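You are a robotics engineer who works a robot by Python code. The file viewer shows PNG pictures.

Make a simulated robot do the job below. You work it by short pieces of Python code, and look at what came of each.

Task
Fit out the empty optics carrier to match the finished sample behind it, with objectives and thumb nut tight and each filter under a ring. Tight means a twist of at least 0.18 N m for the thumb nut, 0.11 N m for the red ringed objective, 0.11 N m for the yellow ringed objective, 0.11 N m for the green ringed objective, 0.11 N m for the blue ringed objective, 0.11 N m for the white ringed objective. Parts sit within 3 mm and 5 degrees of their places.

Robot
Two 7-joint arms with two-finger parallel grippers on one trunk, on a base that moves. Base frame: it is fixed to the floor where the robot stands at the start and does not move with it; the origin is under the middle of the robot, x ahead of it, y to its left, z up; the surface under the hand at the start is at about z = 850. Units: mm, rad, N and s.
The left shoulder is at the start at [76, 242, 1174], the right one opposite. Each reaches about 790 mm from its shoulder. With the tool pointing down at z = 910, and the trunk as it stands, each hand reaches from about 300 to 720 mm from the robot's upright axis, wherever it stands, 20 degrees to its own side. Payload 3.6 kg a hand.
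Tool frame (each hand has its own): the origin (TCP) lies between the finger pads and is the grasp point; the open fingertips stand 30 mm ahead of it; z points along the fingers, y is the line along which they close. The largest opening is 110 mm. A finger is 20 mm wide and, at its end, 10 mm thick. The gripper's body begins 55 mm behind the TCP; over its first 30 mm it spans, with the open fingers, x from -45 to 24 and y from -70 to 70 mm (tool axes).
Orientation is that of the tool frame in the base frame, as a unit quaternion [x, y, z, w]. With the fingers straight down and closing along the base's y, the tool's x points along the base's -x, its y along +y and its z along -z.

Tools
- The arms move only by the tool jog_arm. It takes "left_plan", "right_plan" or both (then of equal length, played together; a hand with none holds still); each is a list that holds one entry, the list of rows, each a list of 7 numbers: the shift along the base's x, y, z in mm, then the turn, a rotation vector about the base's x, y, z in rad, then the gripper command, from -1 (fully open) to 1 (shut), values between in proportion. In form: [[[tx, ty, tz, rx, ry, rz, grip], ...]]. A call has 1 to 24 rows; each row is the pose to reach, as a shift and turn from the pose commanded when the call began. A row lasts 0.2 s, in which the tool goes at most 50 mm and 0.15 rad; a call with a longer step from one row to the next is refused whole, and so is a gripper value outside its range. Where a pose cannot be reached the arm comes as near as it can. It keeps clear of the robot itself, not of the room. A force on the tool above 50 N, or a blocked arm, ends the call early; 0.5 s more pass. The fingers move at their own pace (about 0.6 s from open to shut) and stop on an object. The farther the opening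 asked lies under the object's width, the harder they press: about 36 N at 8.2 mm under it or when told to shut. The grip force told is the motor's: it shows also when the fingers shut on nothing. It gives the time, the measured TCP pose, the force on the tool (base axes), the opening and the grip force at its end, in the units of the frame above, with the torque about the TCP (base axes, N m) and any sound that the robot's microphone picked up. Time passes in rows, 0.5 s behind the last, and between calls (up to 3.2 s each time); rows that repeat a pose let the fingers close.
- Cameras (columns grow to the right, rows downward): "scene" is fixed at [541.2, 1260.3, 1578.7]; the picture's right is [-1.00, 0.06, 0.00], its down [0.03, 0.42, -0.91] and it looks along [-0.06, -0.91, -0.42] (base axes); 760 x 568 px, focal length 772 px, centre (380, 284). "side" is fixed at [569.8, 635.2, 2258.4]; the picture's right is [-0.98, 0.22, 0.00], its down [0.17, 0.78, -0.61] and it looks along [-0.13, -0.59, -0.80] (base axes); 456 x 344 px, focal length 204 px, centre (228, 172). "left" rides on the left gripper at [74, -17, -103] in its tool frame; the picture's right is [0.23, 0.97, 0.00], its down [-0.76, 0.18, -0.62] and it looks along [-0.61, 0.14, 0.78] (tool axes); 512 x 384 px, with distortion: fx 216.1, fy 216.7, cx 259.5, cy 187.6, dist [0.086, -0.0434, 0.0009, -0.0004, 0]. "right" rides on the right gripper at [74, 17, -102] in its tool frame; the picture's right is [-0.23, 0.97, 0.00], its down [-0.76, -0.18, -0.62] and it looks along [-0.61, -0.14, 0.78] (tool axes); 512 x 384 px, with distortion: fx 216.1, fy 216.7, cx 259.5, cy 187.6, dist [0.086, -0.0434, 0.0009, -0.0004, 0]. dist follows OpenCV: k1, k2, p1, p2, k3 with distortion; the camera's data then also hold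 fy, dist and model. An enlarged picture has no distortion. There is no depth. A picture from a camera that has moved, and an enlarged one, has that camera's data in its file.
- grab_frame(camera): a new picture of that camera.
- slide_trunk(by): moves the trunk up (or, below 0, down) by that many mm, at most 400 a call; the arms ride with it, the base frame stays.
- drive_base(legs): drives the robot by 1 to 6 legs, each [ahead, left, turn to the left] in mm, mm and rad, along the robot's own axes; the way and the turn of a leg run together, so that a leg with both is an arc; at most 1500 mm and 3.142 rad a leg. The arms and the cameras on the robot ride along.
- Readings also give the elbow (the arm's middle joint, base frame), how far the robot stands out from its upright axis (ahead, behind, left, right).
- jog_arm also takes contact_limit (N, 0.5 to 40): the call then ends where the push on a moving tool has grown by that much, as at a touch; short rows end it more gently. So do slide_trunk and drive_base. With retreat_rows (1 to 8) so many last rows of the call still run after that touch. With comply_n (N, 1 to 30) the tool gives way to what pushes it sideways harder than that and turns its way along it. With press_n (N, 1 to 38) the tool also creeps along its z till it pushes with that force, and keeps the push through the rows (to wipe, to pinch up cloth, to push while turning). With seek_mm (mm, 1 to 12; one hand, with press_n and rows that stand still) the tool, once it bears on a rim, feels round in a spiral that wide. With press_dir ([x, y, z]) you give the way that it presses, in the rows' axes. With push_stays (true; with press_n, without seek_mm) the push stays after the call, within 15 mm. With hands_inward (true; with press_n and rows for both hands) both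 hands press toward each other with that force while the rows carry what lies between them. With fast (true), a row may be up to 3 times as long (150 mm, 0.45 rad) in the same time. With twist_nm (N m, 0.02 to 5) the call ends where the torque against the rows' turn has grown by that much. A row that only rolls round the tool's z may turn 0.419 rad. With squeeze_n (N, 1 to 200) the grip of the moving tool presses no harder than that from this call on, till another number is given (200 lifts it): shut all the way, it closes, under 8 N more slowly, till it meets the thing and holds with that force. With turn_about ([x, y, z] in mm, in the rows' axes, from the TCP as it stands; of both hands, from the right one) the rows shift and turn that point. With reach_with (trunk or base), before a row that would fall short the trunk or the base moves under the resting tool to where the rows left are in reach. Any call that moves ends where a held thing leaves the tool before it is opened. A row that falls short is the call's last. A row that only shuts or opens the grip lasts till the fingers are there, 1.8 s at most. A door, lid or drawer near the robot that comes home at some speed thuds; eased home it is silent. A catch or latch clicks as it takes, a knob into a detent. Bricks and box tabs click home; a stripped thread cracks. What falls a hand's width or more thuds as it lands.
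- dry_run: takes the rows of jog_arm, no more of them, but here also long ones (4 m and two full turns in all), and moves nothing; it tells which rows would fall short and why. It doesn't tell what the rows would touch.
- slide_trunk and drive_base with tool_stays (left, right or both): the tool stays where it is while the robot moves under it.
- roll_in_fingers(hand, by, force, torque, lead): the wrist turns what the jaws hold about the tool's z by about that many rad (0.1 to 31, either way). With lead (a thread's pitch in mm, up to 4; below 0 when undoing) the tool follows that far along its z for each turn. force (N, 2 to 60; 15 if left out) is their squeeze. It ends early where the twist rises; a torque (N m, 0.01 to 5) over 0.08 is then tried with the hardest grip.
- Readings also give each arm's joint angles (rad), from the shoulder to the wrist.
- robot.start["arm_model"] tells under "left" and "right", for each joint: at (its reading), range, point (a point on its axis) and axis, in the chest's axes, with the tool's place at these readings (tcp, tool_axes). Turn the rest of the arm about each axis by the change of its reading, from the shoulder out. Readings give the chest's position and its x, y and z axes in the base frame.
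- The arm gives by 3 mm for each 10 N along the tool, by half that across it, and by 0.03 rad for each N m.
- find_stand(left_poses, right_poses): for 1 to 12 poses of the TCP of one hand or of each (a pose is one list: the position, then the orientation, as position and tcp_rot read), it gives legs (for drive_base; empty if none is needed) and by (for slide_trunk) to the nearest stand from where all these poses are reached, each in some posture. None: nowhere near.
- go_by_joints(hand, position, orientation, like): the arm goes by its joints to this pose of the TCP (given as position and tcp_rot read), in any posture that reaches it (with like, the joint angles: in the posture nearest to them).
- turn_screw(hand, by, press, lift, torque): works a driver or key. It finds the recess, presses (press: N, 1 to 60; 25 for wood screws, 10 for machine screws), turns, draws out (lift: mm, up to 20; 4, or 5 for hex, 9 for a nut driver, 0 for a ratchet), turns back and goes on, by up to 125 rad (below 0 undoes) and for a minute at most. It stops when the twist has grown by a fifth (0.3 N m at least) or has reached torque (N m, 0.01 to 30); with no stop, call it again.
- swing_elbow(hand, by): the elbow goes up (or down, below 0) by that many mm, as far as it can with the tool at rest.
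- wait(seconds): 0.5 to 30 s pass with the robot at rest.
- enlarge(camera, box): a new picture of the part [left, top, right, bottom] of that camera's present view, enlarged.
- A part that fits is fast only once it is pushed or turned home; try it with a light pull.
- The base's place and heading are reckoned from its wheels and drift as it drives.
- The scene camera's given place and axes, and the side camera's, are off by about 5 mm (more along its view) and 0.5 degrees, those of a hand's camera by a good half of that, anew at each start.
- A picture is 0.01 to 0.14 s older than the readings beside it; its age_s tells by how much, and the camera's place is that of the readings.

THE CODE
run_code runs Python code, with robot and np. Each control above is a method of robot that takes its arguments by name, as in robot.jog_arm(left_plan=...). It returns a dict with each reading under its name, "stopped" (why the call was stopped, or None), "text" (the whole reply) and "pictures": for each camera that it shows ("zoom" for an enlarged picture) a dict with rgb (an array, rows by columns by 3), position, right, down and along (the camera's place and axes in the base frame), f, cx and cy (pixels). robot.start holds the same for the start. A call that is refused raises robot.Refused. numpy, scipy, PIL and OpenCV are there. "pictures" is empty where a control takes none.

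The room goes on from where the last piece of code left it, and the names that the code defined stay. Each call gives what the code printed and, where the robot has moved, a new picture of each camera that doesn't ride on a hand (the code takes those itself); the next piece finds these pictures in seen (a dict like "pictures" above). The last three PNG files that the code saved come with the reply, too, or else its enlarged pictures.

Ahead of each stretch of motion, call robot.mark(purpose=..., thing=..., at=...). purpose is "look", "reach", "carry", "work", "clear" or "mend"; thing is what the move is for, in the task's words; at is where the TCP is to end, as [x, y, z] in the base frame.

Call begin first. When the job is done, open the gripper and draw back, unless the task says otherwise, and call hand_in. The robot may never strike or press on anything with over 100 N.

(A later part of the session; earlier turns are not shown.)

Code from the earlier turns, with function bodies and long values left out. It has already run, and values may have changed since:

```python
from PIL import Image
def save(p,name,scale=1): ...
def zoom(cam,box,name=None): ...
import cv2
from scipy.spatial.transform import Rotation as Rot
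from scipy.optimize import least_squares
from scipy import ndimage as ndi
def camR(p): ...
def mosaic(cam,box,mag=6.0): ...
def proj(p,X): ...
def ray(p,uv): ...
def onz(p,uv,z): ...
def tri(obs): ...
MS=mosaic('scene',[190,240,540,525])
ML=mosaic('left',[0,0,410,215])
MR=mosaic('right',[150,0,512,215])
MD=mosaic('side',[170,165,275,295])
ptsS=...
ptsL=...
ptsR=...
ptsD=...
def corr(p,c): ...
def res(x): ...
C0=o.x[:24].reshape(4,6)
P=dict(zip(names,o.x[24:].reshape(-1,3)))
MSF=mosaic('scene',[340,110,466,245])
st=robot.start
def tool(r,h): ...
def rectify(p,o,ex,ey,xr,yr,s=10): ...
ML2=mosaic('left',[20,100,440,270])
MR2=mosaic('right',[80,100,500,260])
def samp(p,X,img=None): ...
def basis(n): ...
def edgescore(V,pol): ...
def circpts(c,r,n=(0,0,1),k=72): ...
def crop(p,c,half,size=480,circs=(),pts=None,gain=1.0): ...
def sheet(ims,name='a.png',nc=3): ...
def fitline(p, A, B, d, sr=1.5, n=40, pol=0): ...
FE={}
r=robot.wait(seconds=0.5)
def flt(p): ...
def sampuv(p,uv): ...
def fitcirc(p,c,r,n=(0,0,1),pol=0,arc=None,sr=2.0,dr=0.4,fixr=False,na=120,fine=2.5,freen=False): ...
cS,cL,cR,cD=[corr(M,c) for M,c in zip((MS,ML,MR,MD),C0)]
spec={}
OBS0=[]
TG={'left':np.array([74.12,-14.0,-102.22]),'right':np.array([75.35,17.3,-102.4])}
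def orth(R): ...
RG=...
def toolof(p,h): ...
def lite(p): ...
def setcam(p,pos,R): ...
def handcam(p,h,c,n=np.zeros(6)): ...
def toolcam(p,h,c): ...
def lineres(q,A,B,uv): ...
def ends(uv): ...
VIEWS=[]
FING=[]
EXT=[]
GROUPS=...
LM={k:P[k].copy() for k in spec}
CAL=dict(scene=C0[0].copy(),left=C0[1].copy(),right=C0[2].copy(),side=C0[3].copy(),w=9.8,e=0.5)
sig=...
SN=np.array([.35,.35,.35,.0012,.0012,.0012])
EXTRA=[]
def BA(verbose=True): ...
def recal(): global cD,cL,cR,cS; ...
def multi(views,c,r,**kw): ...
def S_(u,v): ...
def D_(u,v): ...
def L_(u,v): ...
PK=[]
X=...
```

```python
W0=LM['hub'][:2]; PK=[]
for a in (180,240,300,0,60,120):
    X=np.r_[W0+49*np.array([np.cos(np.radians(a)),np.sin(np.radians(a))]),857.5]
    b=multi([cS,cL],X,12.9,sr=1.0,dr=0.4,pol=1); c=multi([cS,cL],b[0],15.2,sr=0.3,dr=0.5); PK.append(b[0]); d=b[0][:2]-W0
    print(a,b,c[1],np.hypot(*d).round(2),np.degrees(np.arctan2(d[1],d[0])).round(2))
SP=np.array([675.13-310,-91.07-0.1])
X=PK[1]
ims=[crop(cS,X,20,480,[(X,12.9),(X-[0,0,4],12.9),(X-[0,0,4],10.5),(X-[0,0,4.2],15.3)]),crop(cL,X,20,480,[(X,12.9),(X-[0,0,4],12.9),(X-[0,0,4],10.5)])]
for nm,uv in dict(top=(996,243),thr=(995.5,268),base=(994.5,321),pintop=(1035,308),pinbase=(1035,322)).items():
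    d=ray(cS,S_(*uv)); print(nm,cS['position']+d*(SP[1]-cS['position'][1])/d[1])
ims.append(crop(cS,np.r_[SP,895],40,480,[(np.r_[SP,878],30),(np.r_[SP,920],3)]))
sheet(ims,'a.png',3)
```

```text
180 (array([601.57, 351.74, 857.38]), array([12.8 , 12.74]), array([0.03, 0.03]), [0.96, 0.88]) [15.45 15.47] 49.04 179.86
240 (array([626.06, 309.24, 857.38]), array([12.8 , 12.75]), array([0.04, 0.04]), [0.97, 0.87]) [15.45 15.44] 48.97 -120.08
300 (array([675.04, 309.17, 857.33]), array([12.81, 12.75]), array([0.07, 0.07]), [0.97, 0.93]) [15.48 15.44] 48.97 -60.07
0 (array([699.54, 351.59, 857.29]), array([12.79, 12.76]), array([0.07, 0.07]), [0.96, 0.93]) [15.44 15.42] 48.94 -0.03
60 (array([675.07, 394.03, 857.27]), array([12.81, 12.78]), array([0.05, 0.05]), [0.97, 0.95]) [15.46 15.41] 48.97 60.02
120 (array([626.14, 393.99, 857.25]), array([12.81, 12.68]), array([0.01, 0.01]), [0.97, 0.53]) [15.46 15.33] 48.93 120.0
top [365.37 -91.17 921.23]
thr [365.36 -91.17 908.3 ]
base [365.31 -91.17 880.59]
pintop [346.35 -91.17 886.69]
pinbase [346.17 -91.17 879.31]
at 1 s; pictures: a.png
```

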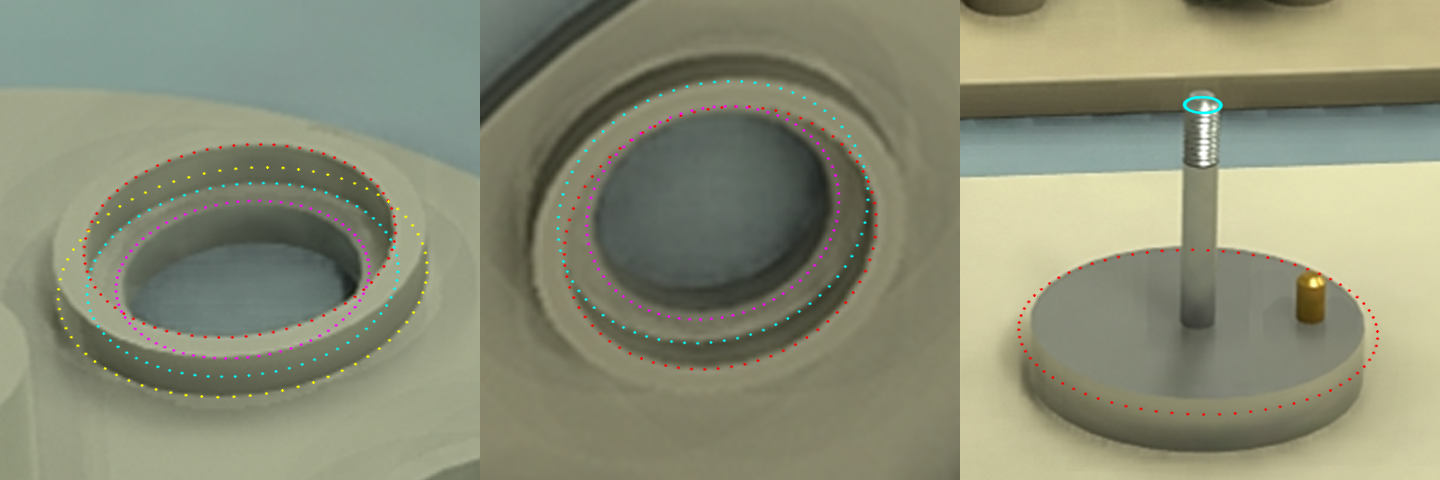

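```python
RD=np.diag([-1.,1,-1])
def Ryaw(deg): return Rot.from_euler('z',deg,degrees=True).as_matrix()@RD
CMD={h:[np.array(st[h+'_position'],float),RD.copy()] for h in ('left','right')}
def row(h,p,R,g): return list(np.asarray(p,float)-CMD[h][0])+list(Rot.from_matrix(R@CMD[h][1].T).as_rotvec())+[g]
def dry(h,poses):
    try:
        r=robot.dry_run(**{h+'_plan':[[row(h,p,Ryaw(y) if np.isscalar(y) else y,-1) for p,y in poses]]}); return r['text']
    except robot.Refused as e: return 'refused '+str(e)
print(dry('left',[([620,340,980],30),([650.6,351.6,890],30),([650.6,351.6,990],30),([450,100,1010],10),([365,-91,990],0),([365,-91,921],0)]))
for k,t in (('oy','py'),('orr','pr'),('og','pg'),('ob','pb'),('ow','pw')):
    print(k,dry('left',[(LM[k]+[0,0,80],0),(LM[k]+[0,0,5],0),(LM[t]+[0,0,110],0),(LM[t]+[0,0,45],0)]))
print(dry('right',[([536,-300,950],0),([536,-300,888],0),([365,-91,980],0),([365,-91,942],0),([322,-115,980],0),([322,-115,916],0),([322,-67,916],0),([322,-378,950],0),([322,-378,896],0)]))
```

```text
every row is in reach
oy every row is in reach
orr every row is in reach
og every row is in reach
ob every row is in reach
ow every row is in reach
every row is in reach
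at 1 s; pictures: scene, side
```

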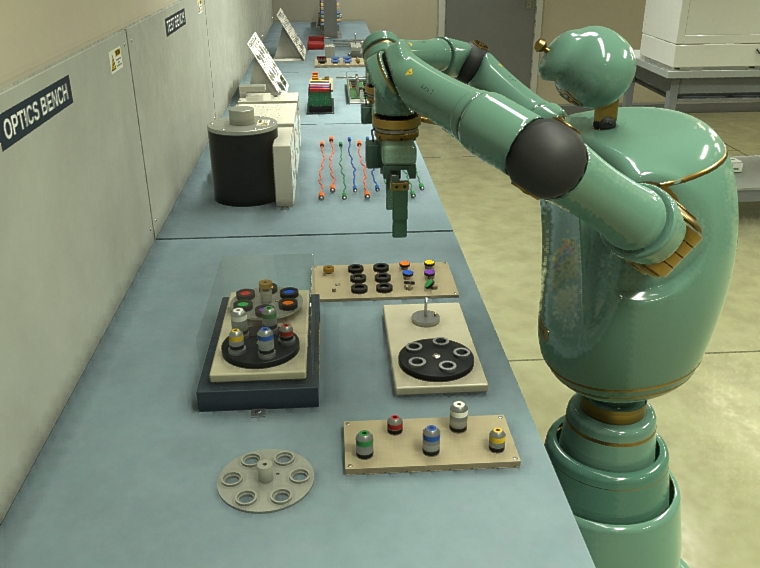

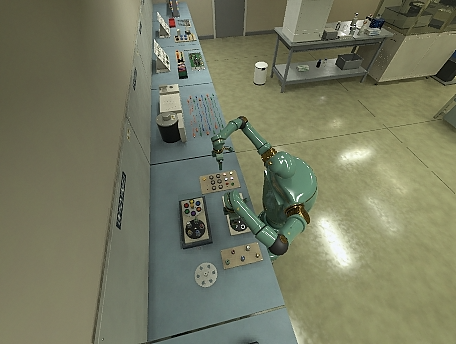

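```python
print('glass corner',tri([(cS,S_(520,58)),(cL,L_(112,480))]))
LAST=dict(r); GRIP={'left':-1.0,'right':-1.0}
def g_(gap): return float(np.clip(1-gap/55.0,-1,1))
def now(h): return tool(LAST,h)
def mkrows(h,wps,gap=None,v=42.,w=0.13,blend=35.,cur=None,gat=(0,0.7),vend=None,n=None,hold=0):
    p0,R0=cur if cur is not None else now(h)
    Ps=[np.array(p0,float)];Vs=[np.zeros(3)]
    for p,R in wps:
        R=Ryaw(R) if np.isscalar(R) else R
        Ps.append(np.array(p,float)); Vs.append(Vs[-1] if R is None else Rot.from_matrix(R@R0.T).as_rotvec())
    Z=np.c_[np.array(Ps)-p0,np.array(Vs)]
    def dist(a,b): return max(np.linalg.norm((b-a)[:3])/v,np.linalg.norm((b-a)[3:])/w)
    pts=[Z[0]]
    for i in range(1,len(Z)-1):
        la=np.linalg.norm((Z[i]-Z[i-1])[:3])+1e-6; lb=np.linalg.norm((Z[i+1]-Z[i])[:3])+1e-6; bl=blend[i-1] if np.ndim(blend) else blend
        A=Z[i]+(Z[i-1]-Z[i])*min(0.5,bl/la); B=Z[i]+(Z[i+1]-Z[i])*min(0.5,bl/lb)
        for t in np.linspace(0,1,13): pts.append((1-t)**2*A+2*t*(1-t)*Z[i]+t*t*B)
    pts.append(Z[-1]); pts=np.array(pts); s=np.r_[0,np.cumsum([dist(a,b)+1e-9 for a,b in zip(pts[:-1],pts[1:])])]; S=s[-1]
    if n is None: n=int(min(24-hold,max(1 if S<0.15 else 2,np.ceil(S+(2.2 if S>1 else 1.2*S)))))
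    sp=np.minimum(np.minimum((np.arange(n)+0.8)/2.0,(n-np.arange(n)-0.35)/2.6),1); u=np.cumsum(sp)/sp.sum()*S
    rows=np.array([np.interp(u,s,pts[:,j]) for j in range(6)]).T
    g0=GRIP[h]; g1=g0 if gap is None else g_(gap)
    gg=g0+(g1-g0)*np.clip(((np.arange(n)+1)/n-gat[0])/max(gat[1]-gat[0],1e-6),0,1)
    rows=np.c_[rows,gg]
    if hold: rows=np.vstack([rows]+[rows[-1:]]*hold)
    return rows
def show(r,hs):
    s='t=%.1f stopped=%s'%(r['time'],r['stopped'])
    for h in hs:
        p,R=tool(r,h); s+='\n %s p=%s yaw=%.2f tilt=%s F=%s Fm=%s T=%s gap=%s grip=%s'%(h,p,np.degrees(np.arctan2(-R[1,0],-R[0,0])),np.degrees(R[:2,2]).round(2),r[h+'_wrist_force'],r.get(h+'_mean force'),r[h+'_torque'],r[h+'_finger_gap'],r[h+'_grip_force'])
    known=('time','left_','right_','trunk travel','robot x','stands out','chest')
    ex=[l for l in r['text'].split('\n') if l.strip() and not l.startswith(known)]
    print(s,*(['\n',ex] if ex else []))
def jog(plans,**kw):
    global LAST
    r=robot.jog_arm(**{h+'_plan':[np.asarray(rows,float).round(5).tolist()] for h,rows in plans.items()},**kw)
    for h,rows in plans.items(): GRIP[h]=float(np.asarray(rows)[-1][6])
    LAST=r; show(r,list(plans)); return r
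def move(h,wps,gap=None,kw={},**k): return jog({h:mkrows(h,wps,gap,**k)},**kw)
def mark(purpose,thing,at): robot.mark(purpose=purpose,thing=thing,at=[round(float(x),1) for x in at])
mark('reach','filter wheel',[W0[0],W0[1],890])
r=move('left',[([W0[0]-8,W0[1]-6,1010],30),([W0[0],W0[1],925],30)],gap=40,blend=70)
print(r['text']); print(r['pictures'].keys())
```

```text
glass corner (array([ 584.46, -179.88,  984.99]), [0.6186740549978792, 0.6186740549980527])
t=3.8 stopped=None
 left p=[651.4 354.9 925. ] yaw=30.02 tilt=[ 0.36 -0.02] F=[-0.4, -0.5, 1.1] Fm=None T=[0.01, -0.01, -0.01] gap=40.1 grip=0.1 
 ["left joints allow a turn about the tool's z of: [4.189, -1.92]"]
time: 3.8
left_position: [651.4, 354.9, 925.0]
left_tcp_rot: [-0.259, 0.966, -0.001, 0.003]
left_wrist_force: [-0.4, -0.5, 1.1]
left_torque: [0.01, -0.01, -0.01]
left_finger_gap: 40.1
left_grip_force: 0.1
left_joint angles: [1.67, 0.503, -1.703, 0.648, 2.19, -1.714, 1.192]
left_elbow: [362.6, 364.8, 1152.1]
right_position: [436.4, -288.6, 1163.8]
right_tcp_rot: [0.0, 1.0, -0.001, -0.001]
right_wrist_force: [-0.2, 1.2, -0.3]
right_torque: [0.02, 0.03, -0.01]
right_finger_gap: 109.7
right_grip_force: 0.0
right_joint angles: [2.513, 0.962, -1.988, 1.864, -1.798, 2.08, -3.009]
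right_elbow: [225.3, -481.5, 1309.2]
left joints allow a turn about the tool's z of: [4.189, -1.92]
trunk travel left (down, up): [-290.0, 473.0]
robot x, y, heading: [0.7, 4.6, -0.0]
stands out: [708.0, 274.0, 434.0, 556.0]
chest position: [57.6, 0.7, 1176.6]
chest axes: [[0.9876, 0.0, -0.1572], [0.0, 1.0, 0.0], [0.1572, 0.0, 0.9876]]
dict_keys([])
at 4 s; pictures: scene, side
```

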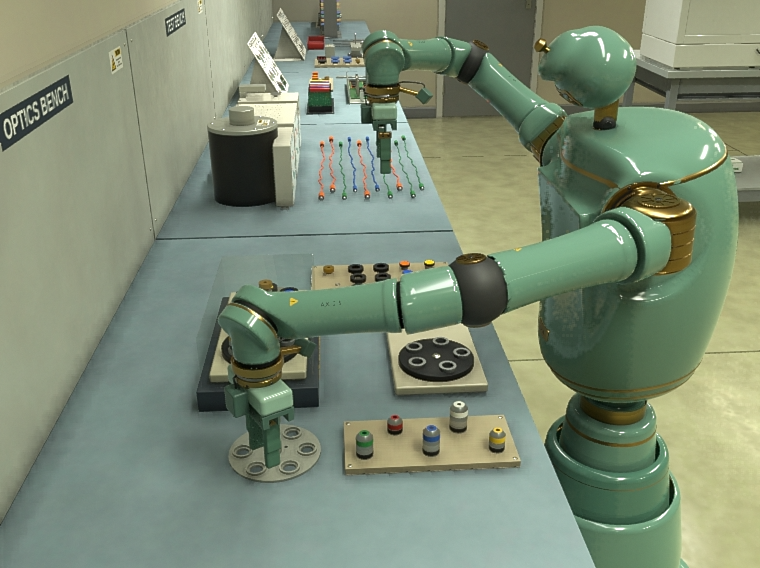

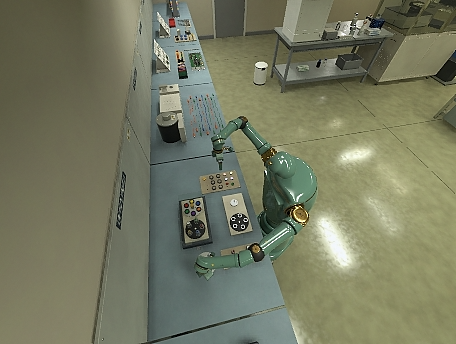

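```python
MS1=mosaic('scene',[190,370,380,525]); save(MS1,'a.png',1.0)
L1=robot.grab_frame(camera='left')['pictures']['left']; save(L1,'b.png',2)
MD1=mosaic('side',[170,165,275,295]); save(MD1,'c.png',1.3)
```

```text
at 4 s; pictures: a.png, b.png, c.png
```

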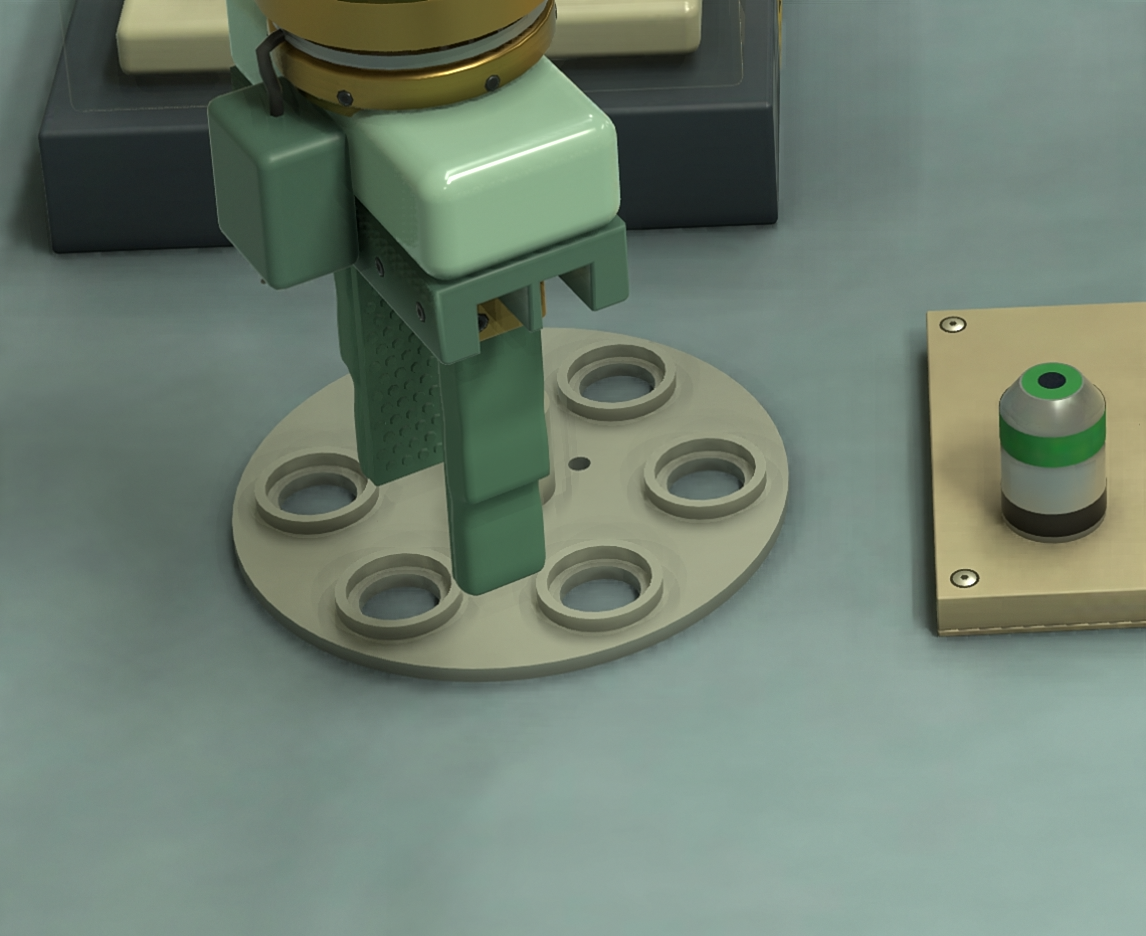

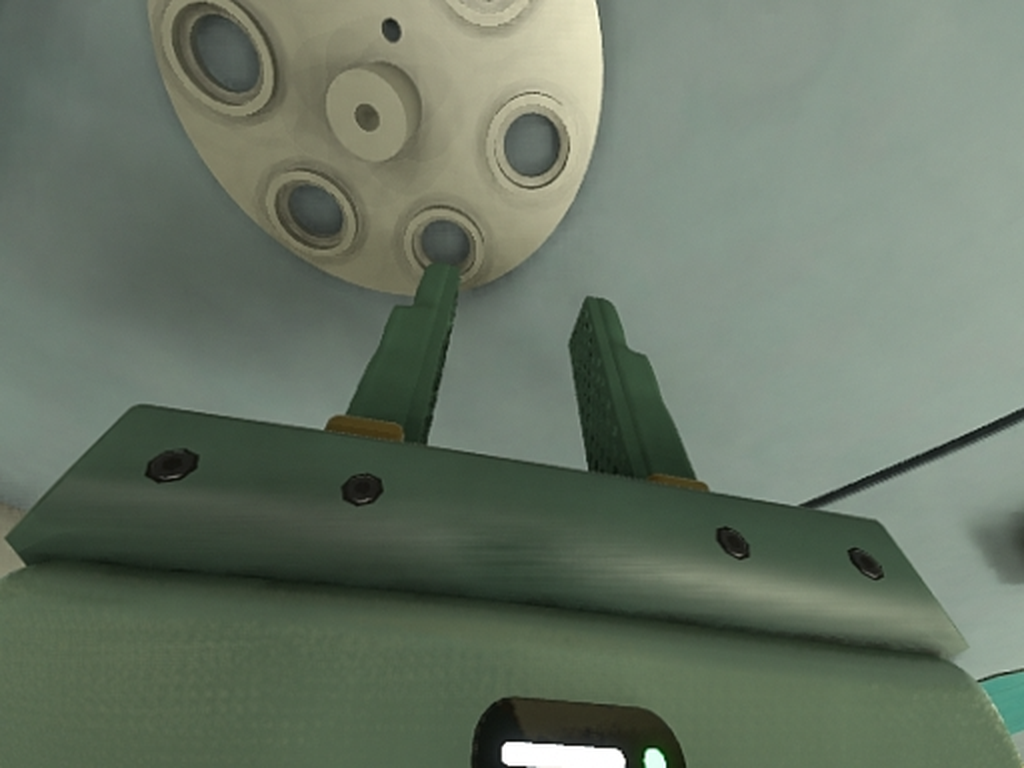

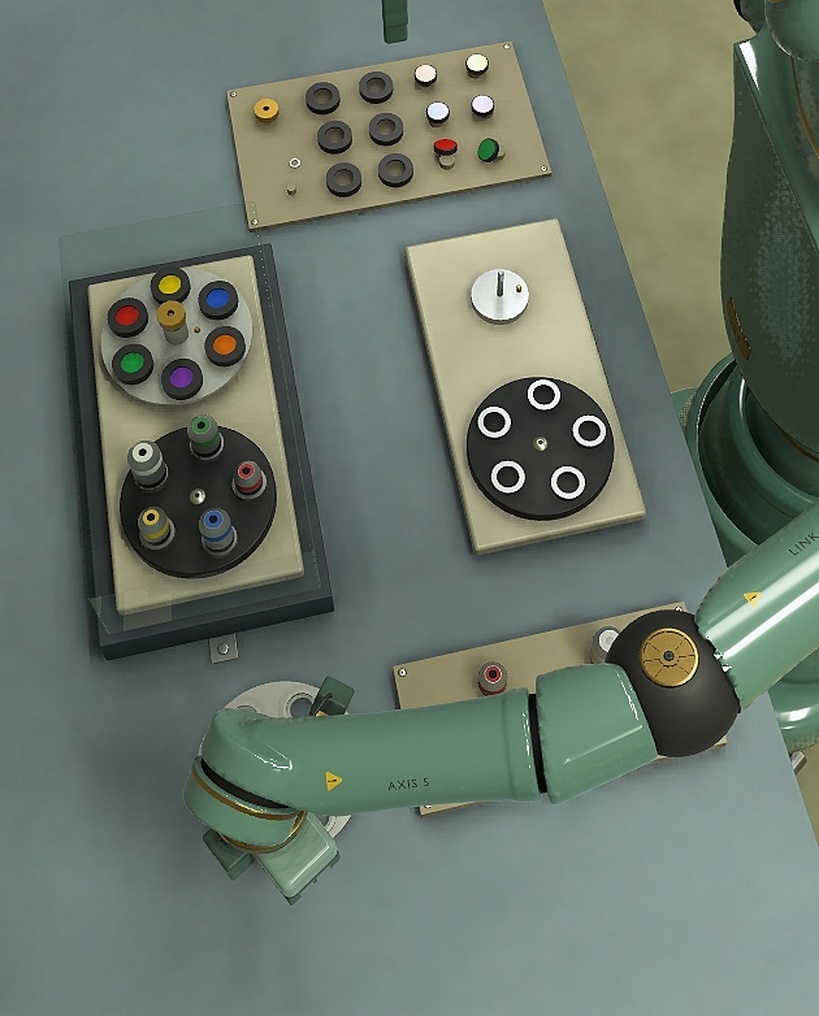

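```python
ML1=mosaic('left',[70,0,370,240]); 
def hcam(M): flt(M); return handcam(M,M['cam'],CAL[M['cam']])
def scam(M): flt(M); return corr(M,CAL[M['cam']])
q1=hcam(ML1); s1=scam(MS1); d1=scam(MD1)
print('tool',q1['pt'],toolof(ML1,'left')[0], LAST['left_position'])
Xi=onz(s1,np.array([579.5,463.5]),853.3); print('idx',Xi)
Wc=Xi[:2]+19*np.array([np.cos(np.radians(30)),np.sin(np.radians(30))])
f=fitcirc(s1,np.r_[Wc,853.3],70,sr=3,fixr=True,arc=[(0,220)]); print(f['c'],f['inl']); Wc=f['c'][:2]
fs={};fl={}
for a in range(0,360,60):
    X=np.r_[Wc+49*np.array([np.cos(np.radians(a)),np.sin(np.radians(a))]),857.3]
    fs[a]=fitcirc(s1,X,12.8,sr=2,dr=0.1,pol=1); fl[a]=fitcirc(q1,X,12.8,sr=2,dr=0.1,pol=1)
    print(a,fs[a]['c'],round(fs[a]['inl'],2),fl[a]['c'],round(fl[a]['r'],2),round(fl[a]['inl'],2))
fh=fitcirc(q1,np.r_[Wc,879.1],3.3,sr=2,pol=1); fi=fitcirc(q1,Xi,2.8,sr=2,pol=1); fis=fitcirc(s1,Xi,2.8,sr=1,pol=1); print(fh['c'],fi['c'],fis['c'])
ims=[]
for sy in (1,-1):
    im=rectify(q1,q1['pt']+q1['Rt']@[0,sy*(20.05+CAL['e']),0],q1['Rt'][:,0],q1['Rt'][:,2],(-18,18),(-35,38),10)
    im=np.clip(im.astype(float)*1.8,0,255).astype(np.uint8).copy()
    for x in (-9.5,0,9.5): cv2.line(im,(int((x+18)*10),0),(int((x+18)*10),729),(255,0,0),1)
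    for z in (0,30): cv2.line(im,(0,int((z+35)*10)),(359,int((z+35)*10)),(255,0,0),1)
    ims.append(im)
Image.fromarray(np.hstack(ims)).save('a.png'); save(ML1,'b.png',0.6)
```

```text
tool [652.83 353.42 925.95] [652.83 353.42 925.95] [651.4, 354.9, 925.0]
idx [624.98 277.64 853.3 ]
[641.55 287.13 853.3 ] 1.0
0 [690.55 286.58 857.3 ] 0.88 [692.72 286.25 857.3 ] 12.67 0.29
60 [666.46 329.35 857.3 ] 0.91 [664.47 330.31 857.3 ] 12.97 0.32
120 [617.46 329.85 857.3 ] 0.96 [619.74 329.48 857.3 ] 12.87 0.19
180 [592.55 287.6  857.3 ] 0.96 [593.13 285.63 857.3 ] 12.8 0.33
240 [616.64 244.85 857.3 ] 0.96 [616.41 243.86 857.3 ] 12.68 0.23
300 [664.54 247.11 857.3 ] 0.36 [668.88 243.53 857.3 ] 12.9 0.93
[644.47 286.7  879.1 ] [627.77 277.36 853.3 ] [625.   277.74 853.3 ]
at 4 s; pictures: a.png, b.png
```

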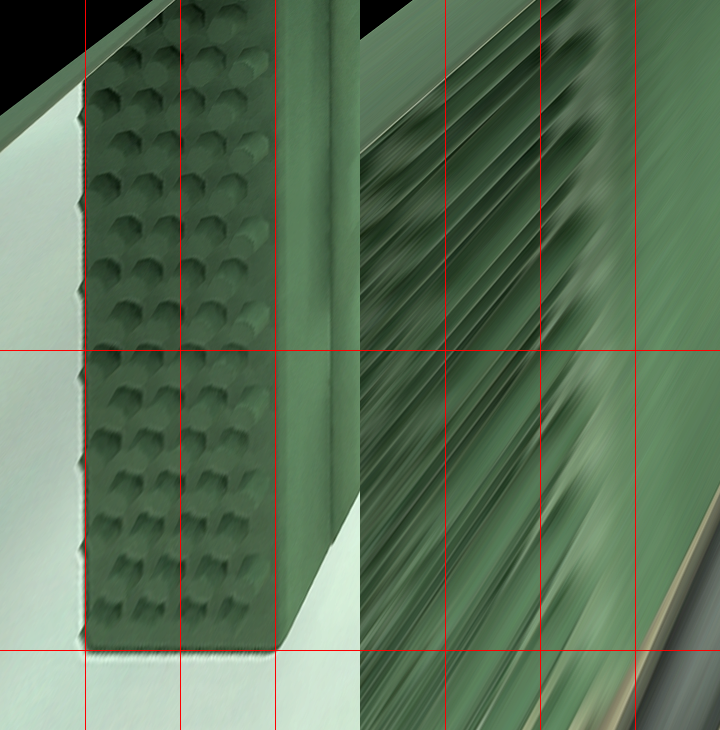

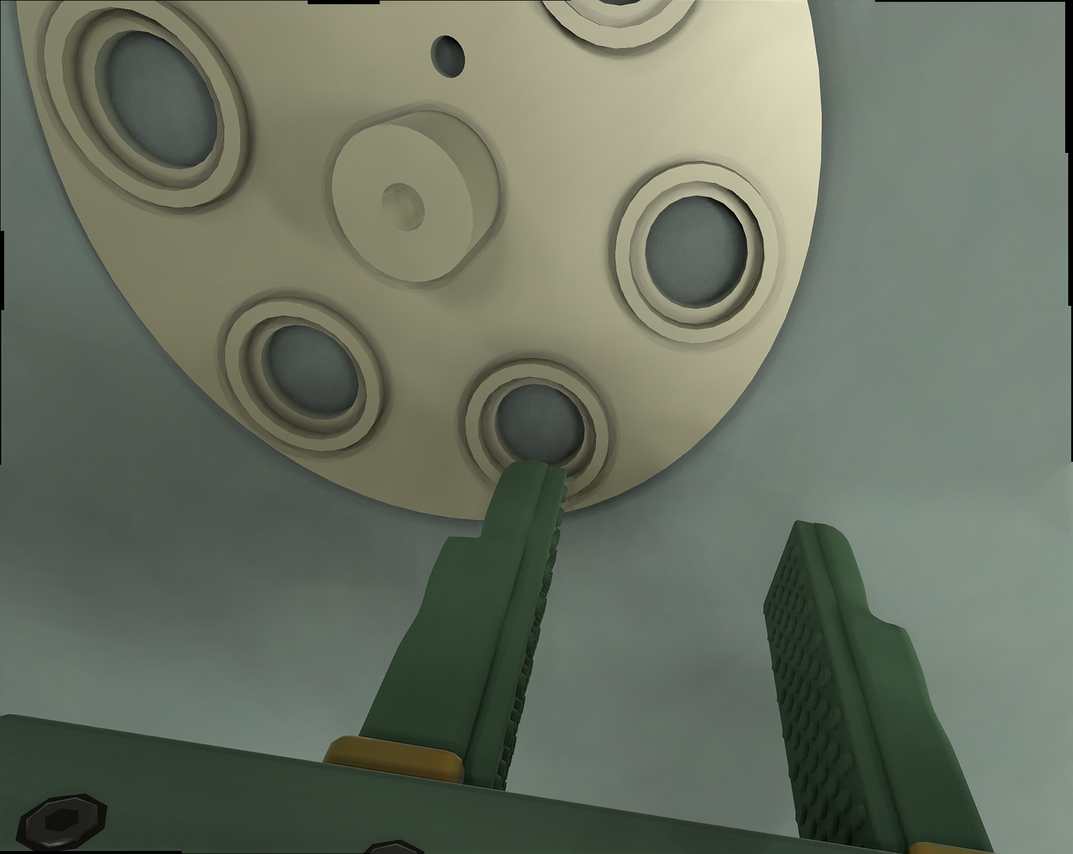

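```python
def moved(q,x):
    # move a hand camera with its tool: shift x[:3], turn x[3:] about the TCP
    Rm=Rot.from_rotvec(x[3:]).as_matrix(); q2=setcam(q,q['pt']+x[:3]+Rm@(q['position']-q['pt']),camR(q)@Rm.T); q2['pt']=q['pt']+x[:3]; q2['Rt']=Rm@q['Rt']; return q2
def cres(q,E,c,r,n=(0,0,1)):
    n=np.asarray(n,float); d=ray(q,E); X=q['position']+d*(((c-q['position'])@n)/(d@n))[:,None]; v=X-c; L=np.linalg.norm(v,axis=1); U=v/L[:,None]
    P0=proj(q,c+r*U); t=proj(q,c+r*U+0.01*np.cross(n,U))-P0; N=np.c_[t[:,1],-t[:,0]]; N/=np.linalg.norm(N,axis=1,keepdims=True); return ((E-P0)*N).sum(1)
def inview(q,c,m=10):
    uv=proj(q,c); h,w=q['rgb'].shape[:2]; return m<uv[0]<w-m and m<uv[1]<h-m
def pnp(q,feats,sr=(1.0,0.3),shift=None,mininl=0.45,srot=0.004,verbose=True):
    # feats: list of (centre, radius, kwargs)
    q0=q; x=np.zeros(6)
    if shift is not None: x[:3]=shift
    for s in sr:
        q=moved(q0,x); F=[]
        for c,r,kw in feats:
            if not inview(q,c): continue
            f=fitcirc(q,c,r,sr=s,dr=0,**kw)
            if f['inl']>=mininl and abs(f['r']-r)<0.25: F.append((np.array(c,float),r,f))
        def res(x):
            qq=moved(q0,x); return np.concatenate([cres(qq,f['E'],c,r)*np.sqrt(8/len(f['E']))/0.7 for c,r,f in F]+[x[:3]/5,x[3:]/srot])
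        o=least_squares(res,x,x_scale=[1,1,1,.005,.005,.005],loss='soft_l1'); x=o.x
    q=moved(q0,x)
    if verbose:
        cov=np.linalg.inv(o.jac.T@o.jac)
        print('pnp n=%d/%d'%(len(F),len(feats)),'dx',x*[1,1,1,57.3,57.3,57.3],'sd',np.sqrt(np.diag(cov))*[1,1,1,57.3,57.3,57.3],'rms',[round(float(np.sqrt(np.mean(cres(q,f['E'],c,r)**2))),1) for c,r,f in F])
        print('  tool',q['pt'],'yaw %.2f'%np.degrees(np.arctan2(-q['Rt'][1,0],-q['Rt'][0,0])),'tilt',np.degrees(q['Rt'][:2,2]))
    return q
def pol2(r,a): return r*np.array([np.cos(np.radians(a)),np.sin(np.radians(a))])
def wheelfeats(W,zb,ai,pockets=range(6),hub=True):
    F=[(np.r_[W+pol2(19,ai),zb+4],2.8,dict(pol=1))]
    if hub: F+=[(np.r_[W,zb+29.8],3.3,dict(pol=1)),(np.r_[W,zb+29.8],10.97,dict())]
    for k in pockets:
        c=np.r_[W+pol2(49,ai+30+60*k),zb+8]; F+=[(c,12.77,dict(pol=1)),(c,15.45,dict(pol=-1))]
    return F
Wc=np.mean([fs[a]['c'][:2]-pol2(49,a) for a in (0,60,120,180,240)],0); ang=np.mean([((np.degrees(np.arctan2(*(fs[a]['c'][:2]-Wc)[::-1]))-a+180)%360-180) for a in (0,60,120,180,240)]); print(Wc,ang)
AI=210+ang
q1p=pnp(q1,wheelfeats(Wc,849.3,AI),shift=[-2.9,0.4,0],sr=(1.0,0.5,0.2))
print('reading',now('left')[0])
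# other parts unchanged?
for k in ('nut','fo','fy','fb','fp','r1','r2','r3','r4','r5','r6','pw','pg','pr','pb','py','orr'):
    f=fitcirc(d1,LM[k],spec[k][0],pol=spec[k][1],sr=2,dr=0); print(k,(f['c']-LM[k])[:2],end='; ')
X,e=tri([(cS,S_(996,242.5)),(d1,D_(500.5,272))]); print('\nspindle top',X,e)
print('pedestal',multi([cS,d1],np.r_[SP,880.4],27.8,sr=1,dr=0.5))
```

```text
[641.63 287.16] -0.5468735668021395
pnp n=11/15 dx [-3.14  0.35 -0.98  0.13 -0.12  0.18] sd [0.05 0.05 0.07 0.04 0.04 0.02] rms [0.8, 0.8, 0.3, 0.6, 0.3, 0.5, 0.2, 0.5, 0.3, 0.5, 0.3]
  tool [649.69 353.77 924.97] yaw 30.09 tilt [0.33 0.09]
reading [651.4 354.9 925. ]
nut [-0.03 -0.2 ]; fo [0.01 0.3 ]; fy [0.01 0.16]; fb [-0.07  0.17]; fp [0.03 0.19]; r1 [ 0.05 -0.11]; r2 [ 0.04 -0.03]; r3 [ 0.01 -0.02]; r4 [-0.02 -0.02]; r5 [ 0.06 -0.13]; r6 [-0.04  0.03]; pw [-0.12  0.16]; pg [-0.1   0.08]; pr [-0.06  0.16]; pb [-0.07  0.03]; py [-0.1   0.11]; orr [0.04 0.05]; 
spindle top [365.02 -92.46 920.87] [0.1866557399293207, 0.18665573992941722]
pedestal (array([365.2 , -91.37, 879.64]), array([27.91, 27.97]), array([0.05, 0.05]), [0.92, 0.97])
at 4 s; pictures: none, as the robot has not moved
```

```python
def cur_(q): return (q['pt'],q['Rt'])
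mark('reach','filter wheel',[Wc[0],Wc[1],890])
yw=AI-180
r=move('left',[([Wc[0],Wc[1],923],yw),([Wc[0],Wc[1],890],yw)],gap=34,cur=cur_(q1p),v=25,blend=14,gat=(0.3,1))
def look(h,box=None):
    if box is None: box=[130,0,390,230]
    M=mosaic(h,box); q=hcam(M); return q
def atread(q,h,off=np.zeros(3)):
    # shift the picture's pose onto the tool reading plus a known offset
    return moved(q,np.r_[now(h)[0]+off-q['pt'],0,0,0])
OFF={'left':q1p['pt']-np.array([651.4,354.9,925.0]),'right':np.zeros(3)}
q2=look('left',[70,0,430,240]); print(q2['pt']); q2=atread(q2,'left',OFF['left'])
q2p=pnp(q2,wheelfeats(Wc,849.3,AI),sr=(1.5,0.5,0.2)); save(q2,'a.png',0.5)
```

```text
t=5.8 stopped=None
 left p=[643.  287.2 892.2] yaw=29.32 tilt=[-0.33 -0.09] F=[-0.4, 0.3, -0.1] Fm=None T=[-0.03, -0.01, 0.0] gap=34.3 grip=0.1 
 ["left joints allow a turn about the tool's z of: [4.363, -1.745]"]
[645.26 284.72 892.7 ]
pnp n=15/15 dx [ 0.63 -0.02 -0.94  0.09 -0.18  0.14] sd [0.02 0.02 0.03 0.03 0.03 0.02] rms [0.7, 0.7, 0.3, 0.6, 0.3, 0.5, 0.3, 0.6, 0.4, 0.4, 0.2, 0.4, 0.3, 0.6, 0.3]
  tool [641.92 286.05 891.22] yaw 29.32 tilt [-0.27 -0.05]
at 6 s; pictures: scene, side, a.png
```

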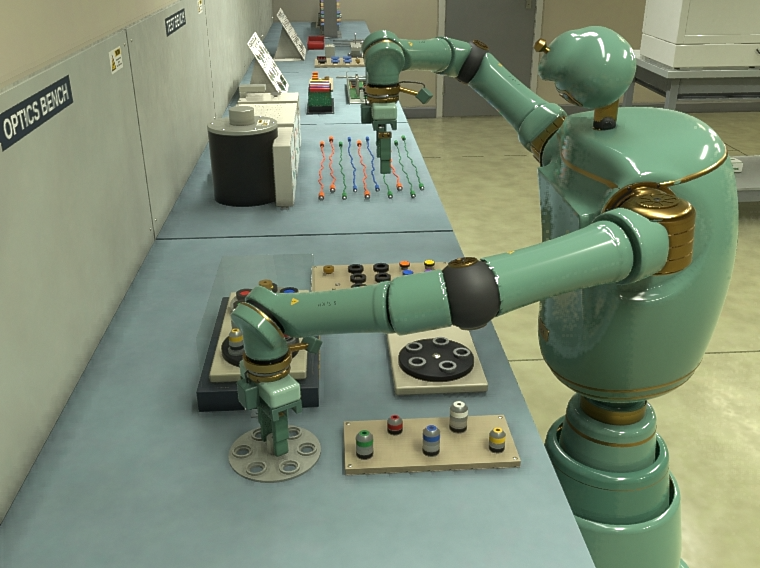

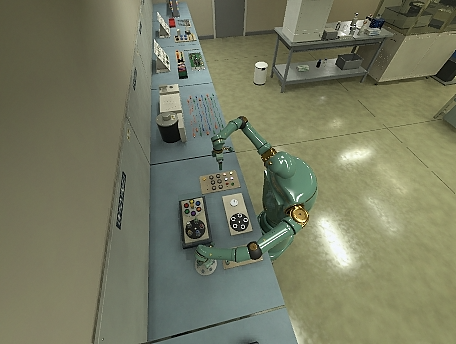

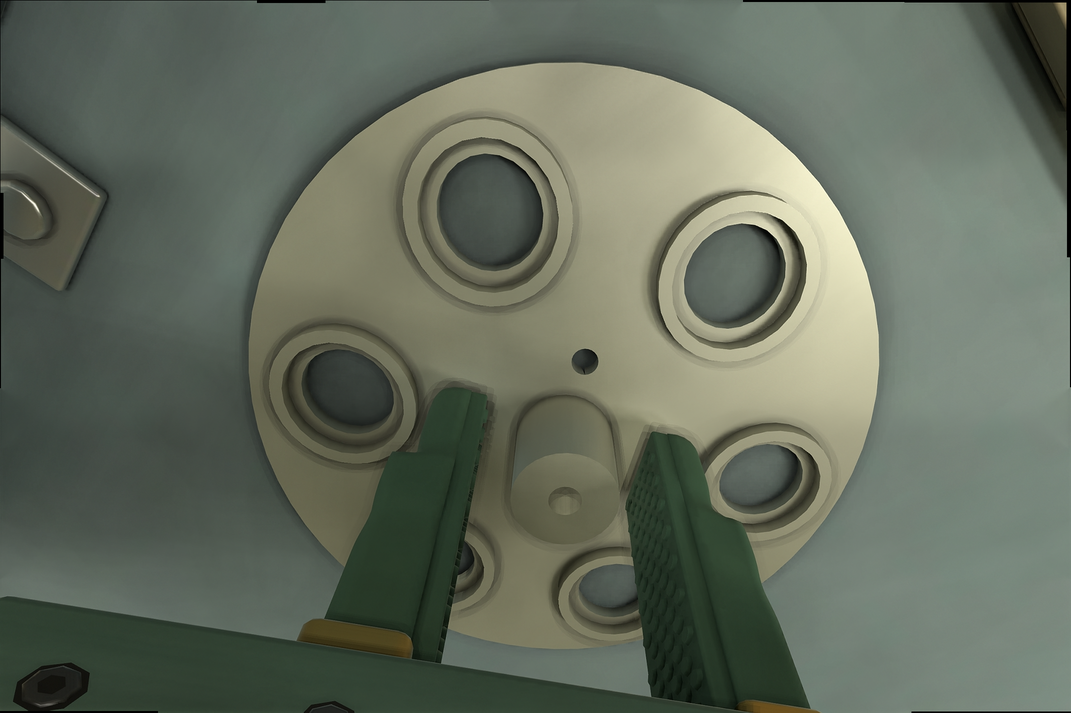

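```python
def grip(h,d=(0,0,0),rv=(0,0,0),gap=None,pre=None,**kw):
    g=1.0 if gap is None else g_(gap); rows=[]
    if np.linalg.norm(d)>0.05 or np.linalg.norm(rv)>1e-4: rows.append(list(d)+list(rv)+[GRIP[h] if pre is None else g_(pre)])
    rows.append(list(d)+list(rv)+[g]); return jog({h:np.array(rows,float)},**kw)
def rvto(q,R,gain=1.0): return gain*Rot.from_matrix((Ryaw(R) if np.isscalar(R) else R)@q['Rt'].T).as_rotvec()
tg=np.r_[Wc,890.3]
r=grip('left',tg-q2p['pt'],rvto(q2p,yw,0.9))
assert 18<r['left_finger_gap']<24
SP=np.array([365.17,-91.25])
mark('carry','filter wheel',[SP[0],SP[1],921.4])
r=move('left',[(np.r_[Wc,985],yw),([490,275,1005],20),([SP[0]+10,SP[1]+25,1005],0),([SP[0],SP[1],975],0)],cur=(tg,Ryaw(yw)),v=40,blend=[45,60,30])
q3=look('left',[40,0,512,240]); print(q3['pt']); save(q3,'a.png',0.5)
MS2=mosaic('scene',[365,235,491,395]); s2=scam(MS2); save(MS2,'b.png')
```

```text
t=6.5 stopped=None
 left p=[642.6 286.5 892. ] yaw=29.32 tilt=[0.11 0.03] F=[1.0, 1.1, 0.1] Fm=None T=[0.08, 0.08, -0.03] gap=21.1 grip=36.3 
 ["left joints allow a turn about the tool's z of: [4.363, -1.745]"]
t=10.5 stopped=None
 left p=[367.4 -91.8 976.1] yaw=-0.11 tilt=[0. 0.] F=[-0.1, 0.0, -2.1] Fm=None T=[0.01, 0.01, -0.02] gap=21.1 grip=36.1 
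 ["left joints allow a turn about the tool's z of: [5.76, -1.396]"]
[366.85 -94.3  975.93]
at 11 s; pictures: scene, side, a.png, b.png
```

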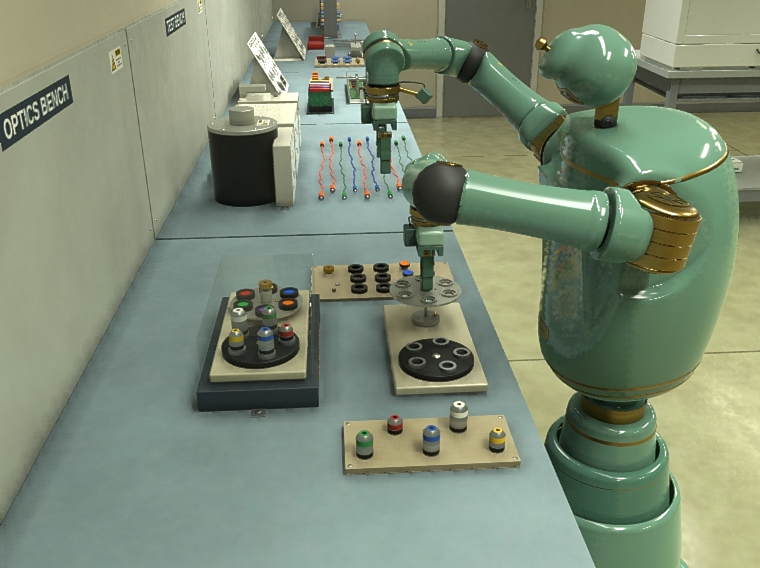

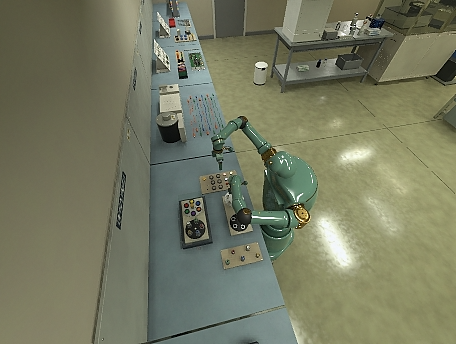

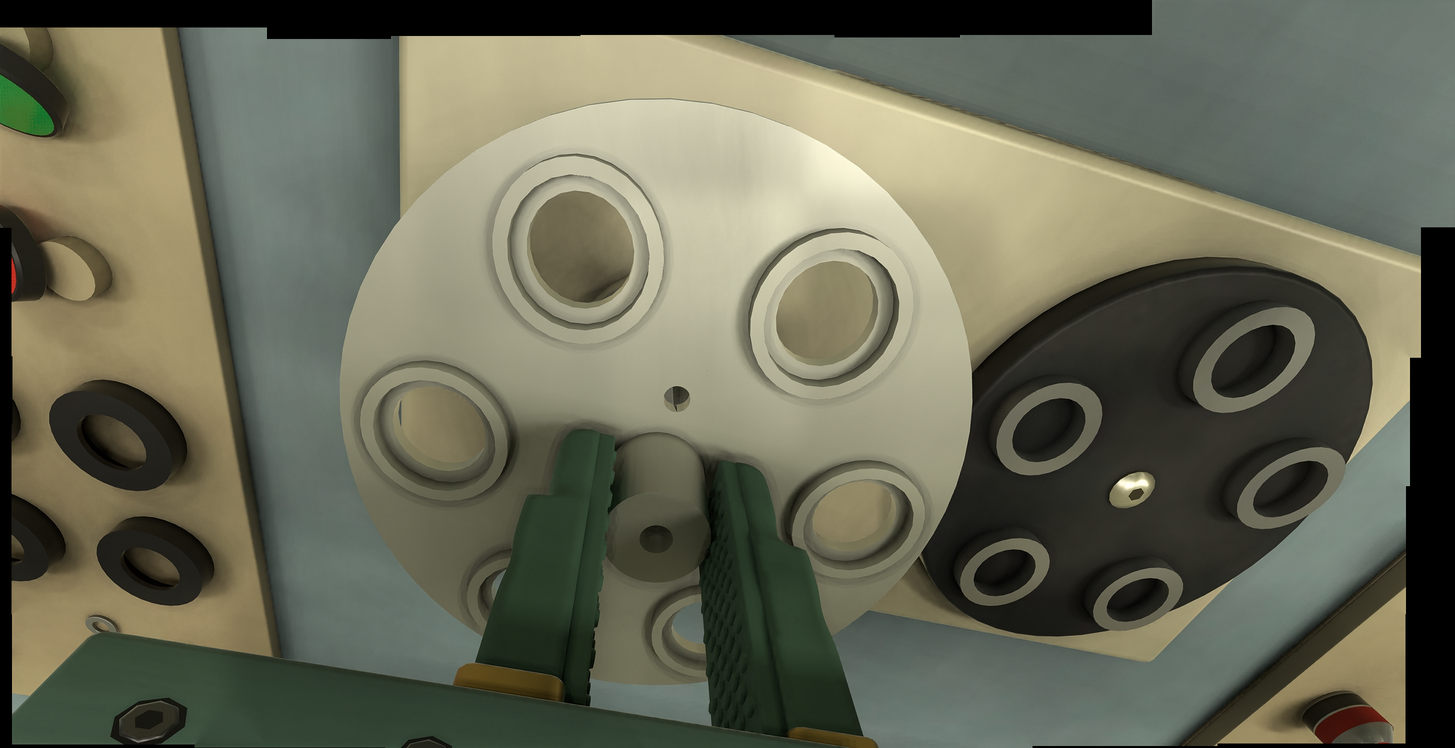

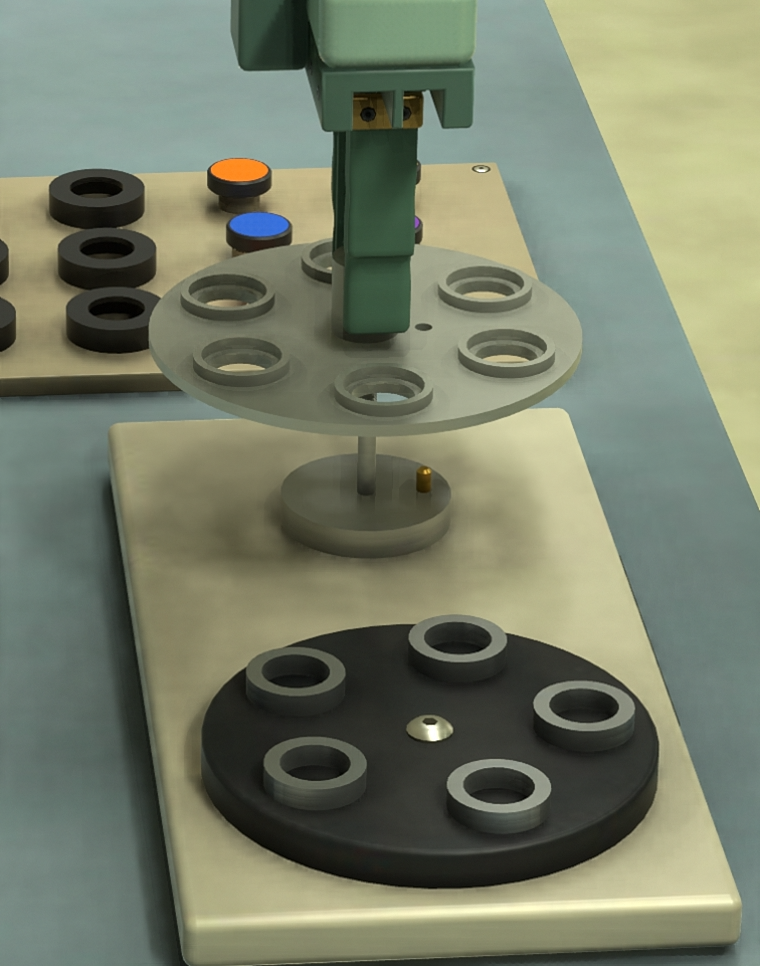

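```python
PORTS=['pw','pg','pr','pb','py']
def portfeats(ks=PORTS): 
    F=[]
    for k in ks: F+=[(LM[k],14.95,dict(pol=-1)),(LM[k],RPI,dict(pol=1))]
    return F
f=fitcirc(s2,LM['pb'],10,pol=1,sr=0.3,dr=0.6); print('port inner',f['r'],f['inl']); RPI=f['r']
ringfeats=lambda ks:[(LM[k],18.35,dict()) for k in ks]
q3a=atread(q3,'left',np.array([-1.5,0,-1]))
q3p=pnp(q3a,portfeats()+ringfeats(['r5','r6']),sr=(3,0.8,0.3))
qw=pnp(q3p,wheelfeats(q3p['pt'][:2],q3p['pt'][2]-41.5,180,hub=False),sr=(1.5,0.5,0.2))
# wheel pose in the world = true tool * (tool in wheel frame)^-1
Wn=np.r_[q3p['pt'][:2],q3p['pt'][2]-41.5]; Rw=q3p['Rt']@qw['Rt'].T; Wt=q3p['pt']+Rw@(Wn-qw['pt'])
print('wheel bottom centre',Wt,'rot',np.degrees(Rot.from_matrix(Rw).as_rotvec()),'in tool',q3p['Rt'].T@(Wt-q3p['pt']))
o_=[]
for a in (30,90,150,210,330):
    c=Wt+Rw@np.r_[pol2(49,a),8]; f=fitcirc(s2,c,12.8,pol=1,sr=1.5,dr=0); o_.append(f['c']-c); print(a,f['c']-c,round(f['inl'],2))
f=fitcirc(s2,np.r_[SP,879.7],27.9,sr=1,dr=0); print('pedestal',f['c'])
```

```text
port inner 10.263440886745842 1.0
pnp n=12/12 dx [-0.09 -1.14  0.07 -0.04 -0.11  0.11] sd [0.07 0.07 0.04 0.02 0.04 0.01] rms [0.3, 0.5, 0.4, 0.5, 0.3, 0.6, 0.3, 0.5, 0.5, 0.6, 0.5, 0.4]
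  tool [365.81 -92.94 975.17] yaw -0.03 tilt [0.05 0.06]
pnp n=13/13 dx [-1.01  0.08 -0.27 -0.06 -0.08 -0.13] sd [0.02 0.03 0.03 0.04 0.04 0.02] rms [0.6, 0.6, 0.3, 0.5, 0.3, 0.8, 0.5, 0.4, 0.2, 0.5, 0.2, 0.5, 0.3]
  tool [364.8  -92.86 974.9 ] yaw -0.15 tilt [0.13 0.  ]
wheel bottom centre [366.76 -92.98 933.94] rot [0.06 0.08 0.13] in tool [-0.92 -0.08 41.23]
30 [-0.33 -0.47  0.  ] 0.79
90 [-0.28 -0.06  0.  ] 0.83
150 [-0.27  0.2   0.  ] 0.9
210 [-0.35  0.19  0.  ] 0.82
330 [-0.43 -0.46  0.  ] 0.88
pedestal [365.26 -91.34 879.7 ]
at 11 s; pictures: none, as the robot has not moved
```

```python
def nudge(h,d,rv=(0,0,0),gap=None,n=None,v=12,kw={},first=None,hold=0):
    p,R=now(h); R2=Rot.from_rotvec(rv).as_matrix()@R; d=np.asarray(d,float)
    wps=[(p+d,R2)] if first is None else [(p+np.asarray(first,float),R2),(p+d,R2)]
    return move(h,wps,gap=gap,v=v,n=n,kw=kw,blend=3,hold=hold)
def wheelpose(sbox=[365,250,491,344]):
    q=look('left',[40,0,512,240]); cd=q['pt'].copy(); q=atread(q,'left',np.array([-1.5,-1.1,-1]))
    qp=pnp(q,portfeats()+ringfeats(['r5','r6']),sr=(2,0.8,0.3),verbose=False)
    Wn=np.r_[qp['pt'][:2]+[0.9,0],qp['pt'][2]-41.2]
    qw=pnp(qp,wheelfeats(Wn[:2],Wn[2],180,hub=False),sr=(1.0,0.4,0.2),verbose=False)
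    Rw=qp['Rt']@qw['Rt'].T; Wt=qp['pt']+Rw@(Wn-qw['pt'])
    print('camder',cd,'tool',qp['pt'],'wheel',Wt,'rot',np.degrees(Rot.from_matrix(Rw).as_rotvec()),'in tool',qp['Rt'].T@(Wt-qp['pt']))
    s=scam(mosaic('scene',sbox)); o_=[]
    for a in (30,90,150,210,330):
        c=Wt+Rw@np.r_[pol2(49,a),8]; f=fitcirc(s,c,12.8,pol=1,sr=1.5,dr=0); o_.append(f['c']-c)
    print('scene says',Wt+np.median(o_,0)); return Wt,Rw,qp,s
r=nudge('left',[-1.25,1.75,-10],first=[-1.25,1.75,-5])
Wt,Rw,qp,s=wheelpose()
```

```text
t=11.4 stopped=None
 left p=[365.7 -88.8 965.7] yaw=-0.00 tilt=[0. 0.] F=[-0.3, 1.1, -2.0] Fm=None T=[0.01, 0.01, -0.01] gap=21.1 grip=35.6 
 ["left joints allow a turn about the tool's z of: [5.76, -1.571]"]
camder [366.07 -92.58 965.59] tool [364.99 -90.95 964.72] wheel [365.86 -91.01 923.48] rot [0.02 0.2  0.23] in tool [-0.93 -0.09 41.24]
scene says [365.48 -91.11 923.48]
at 11 s; pictures: scene, side, 290_zoom.png, 291_zoom.png, 292_zoom.png
```

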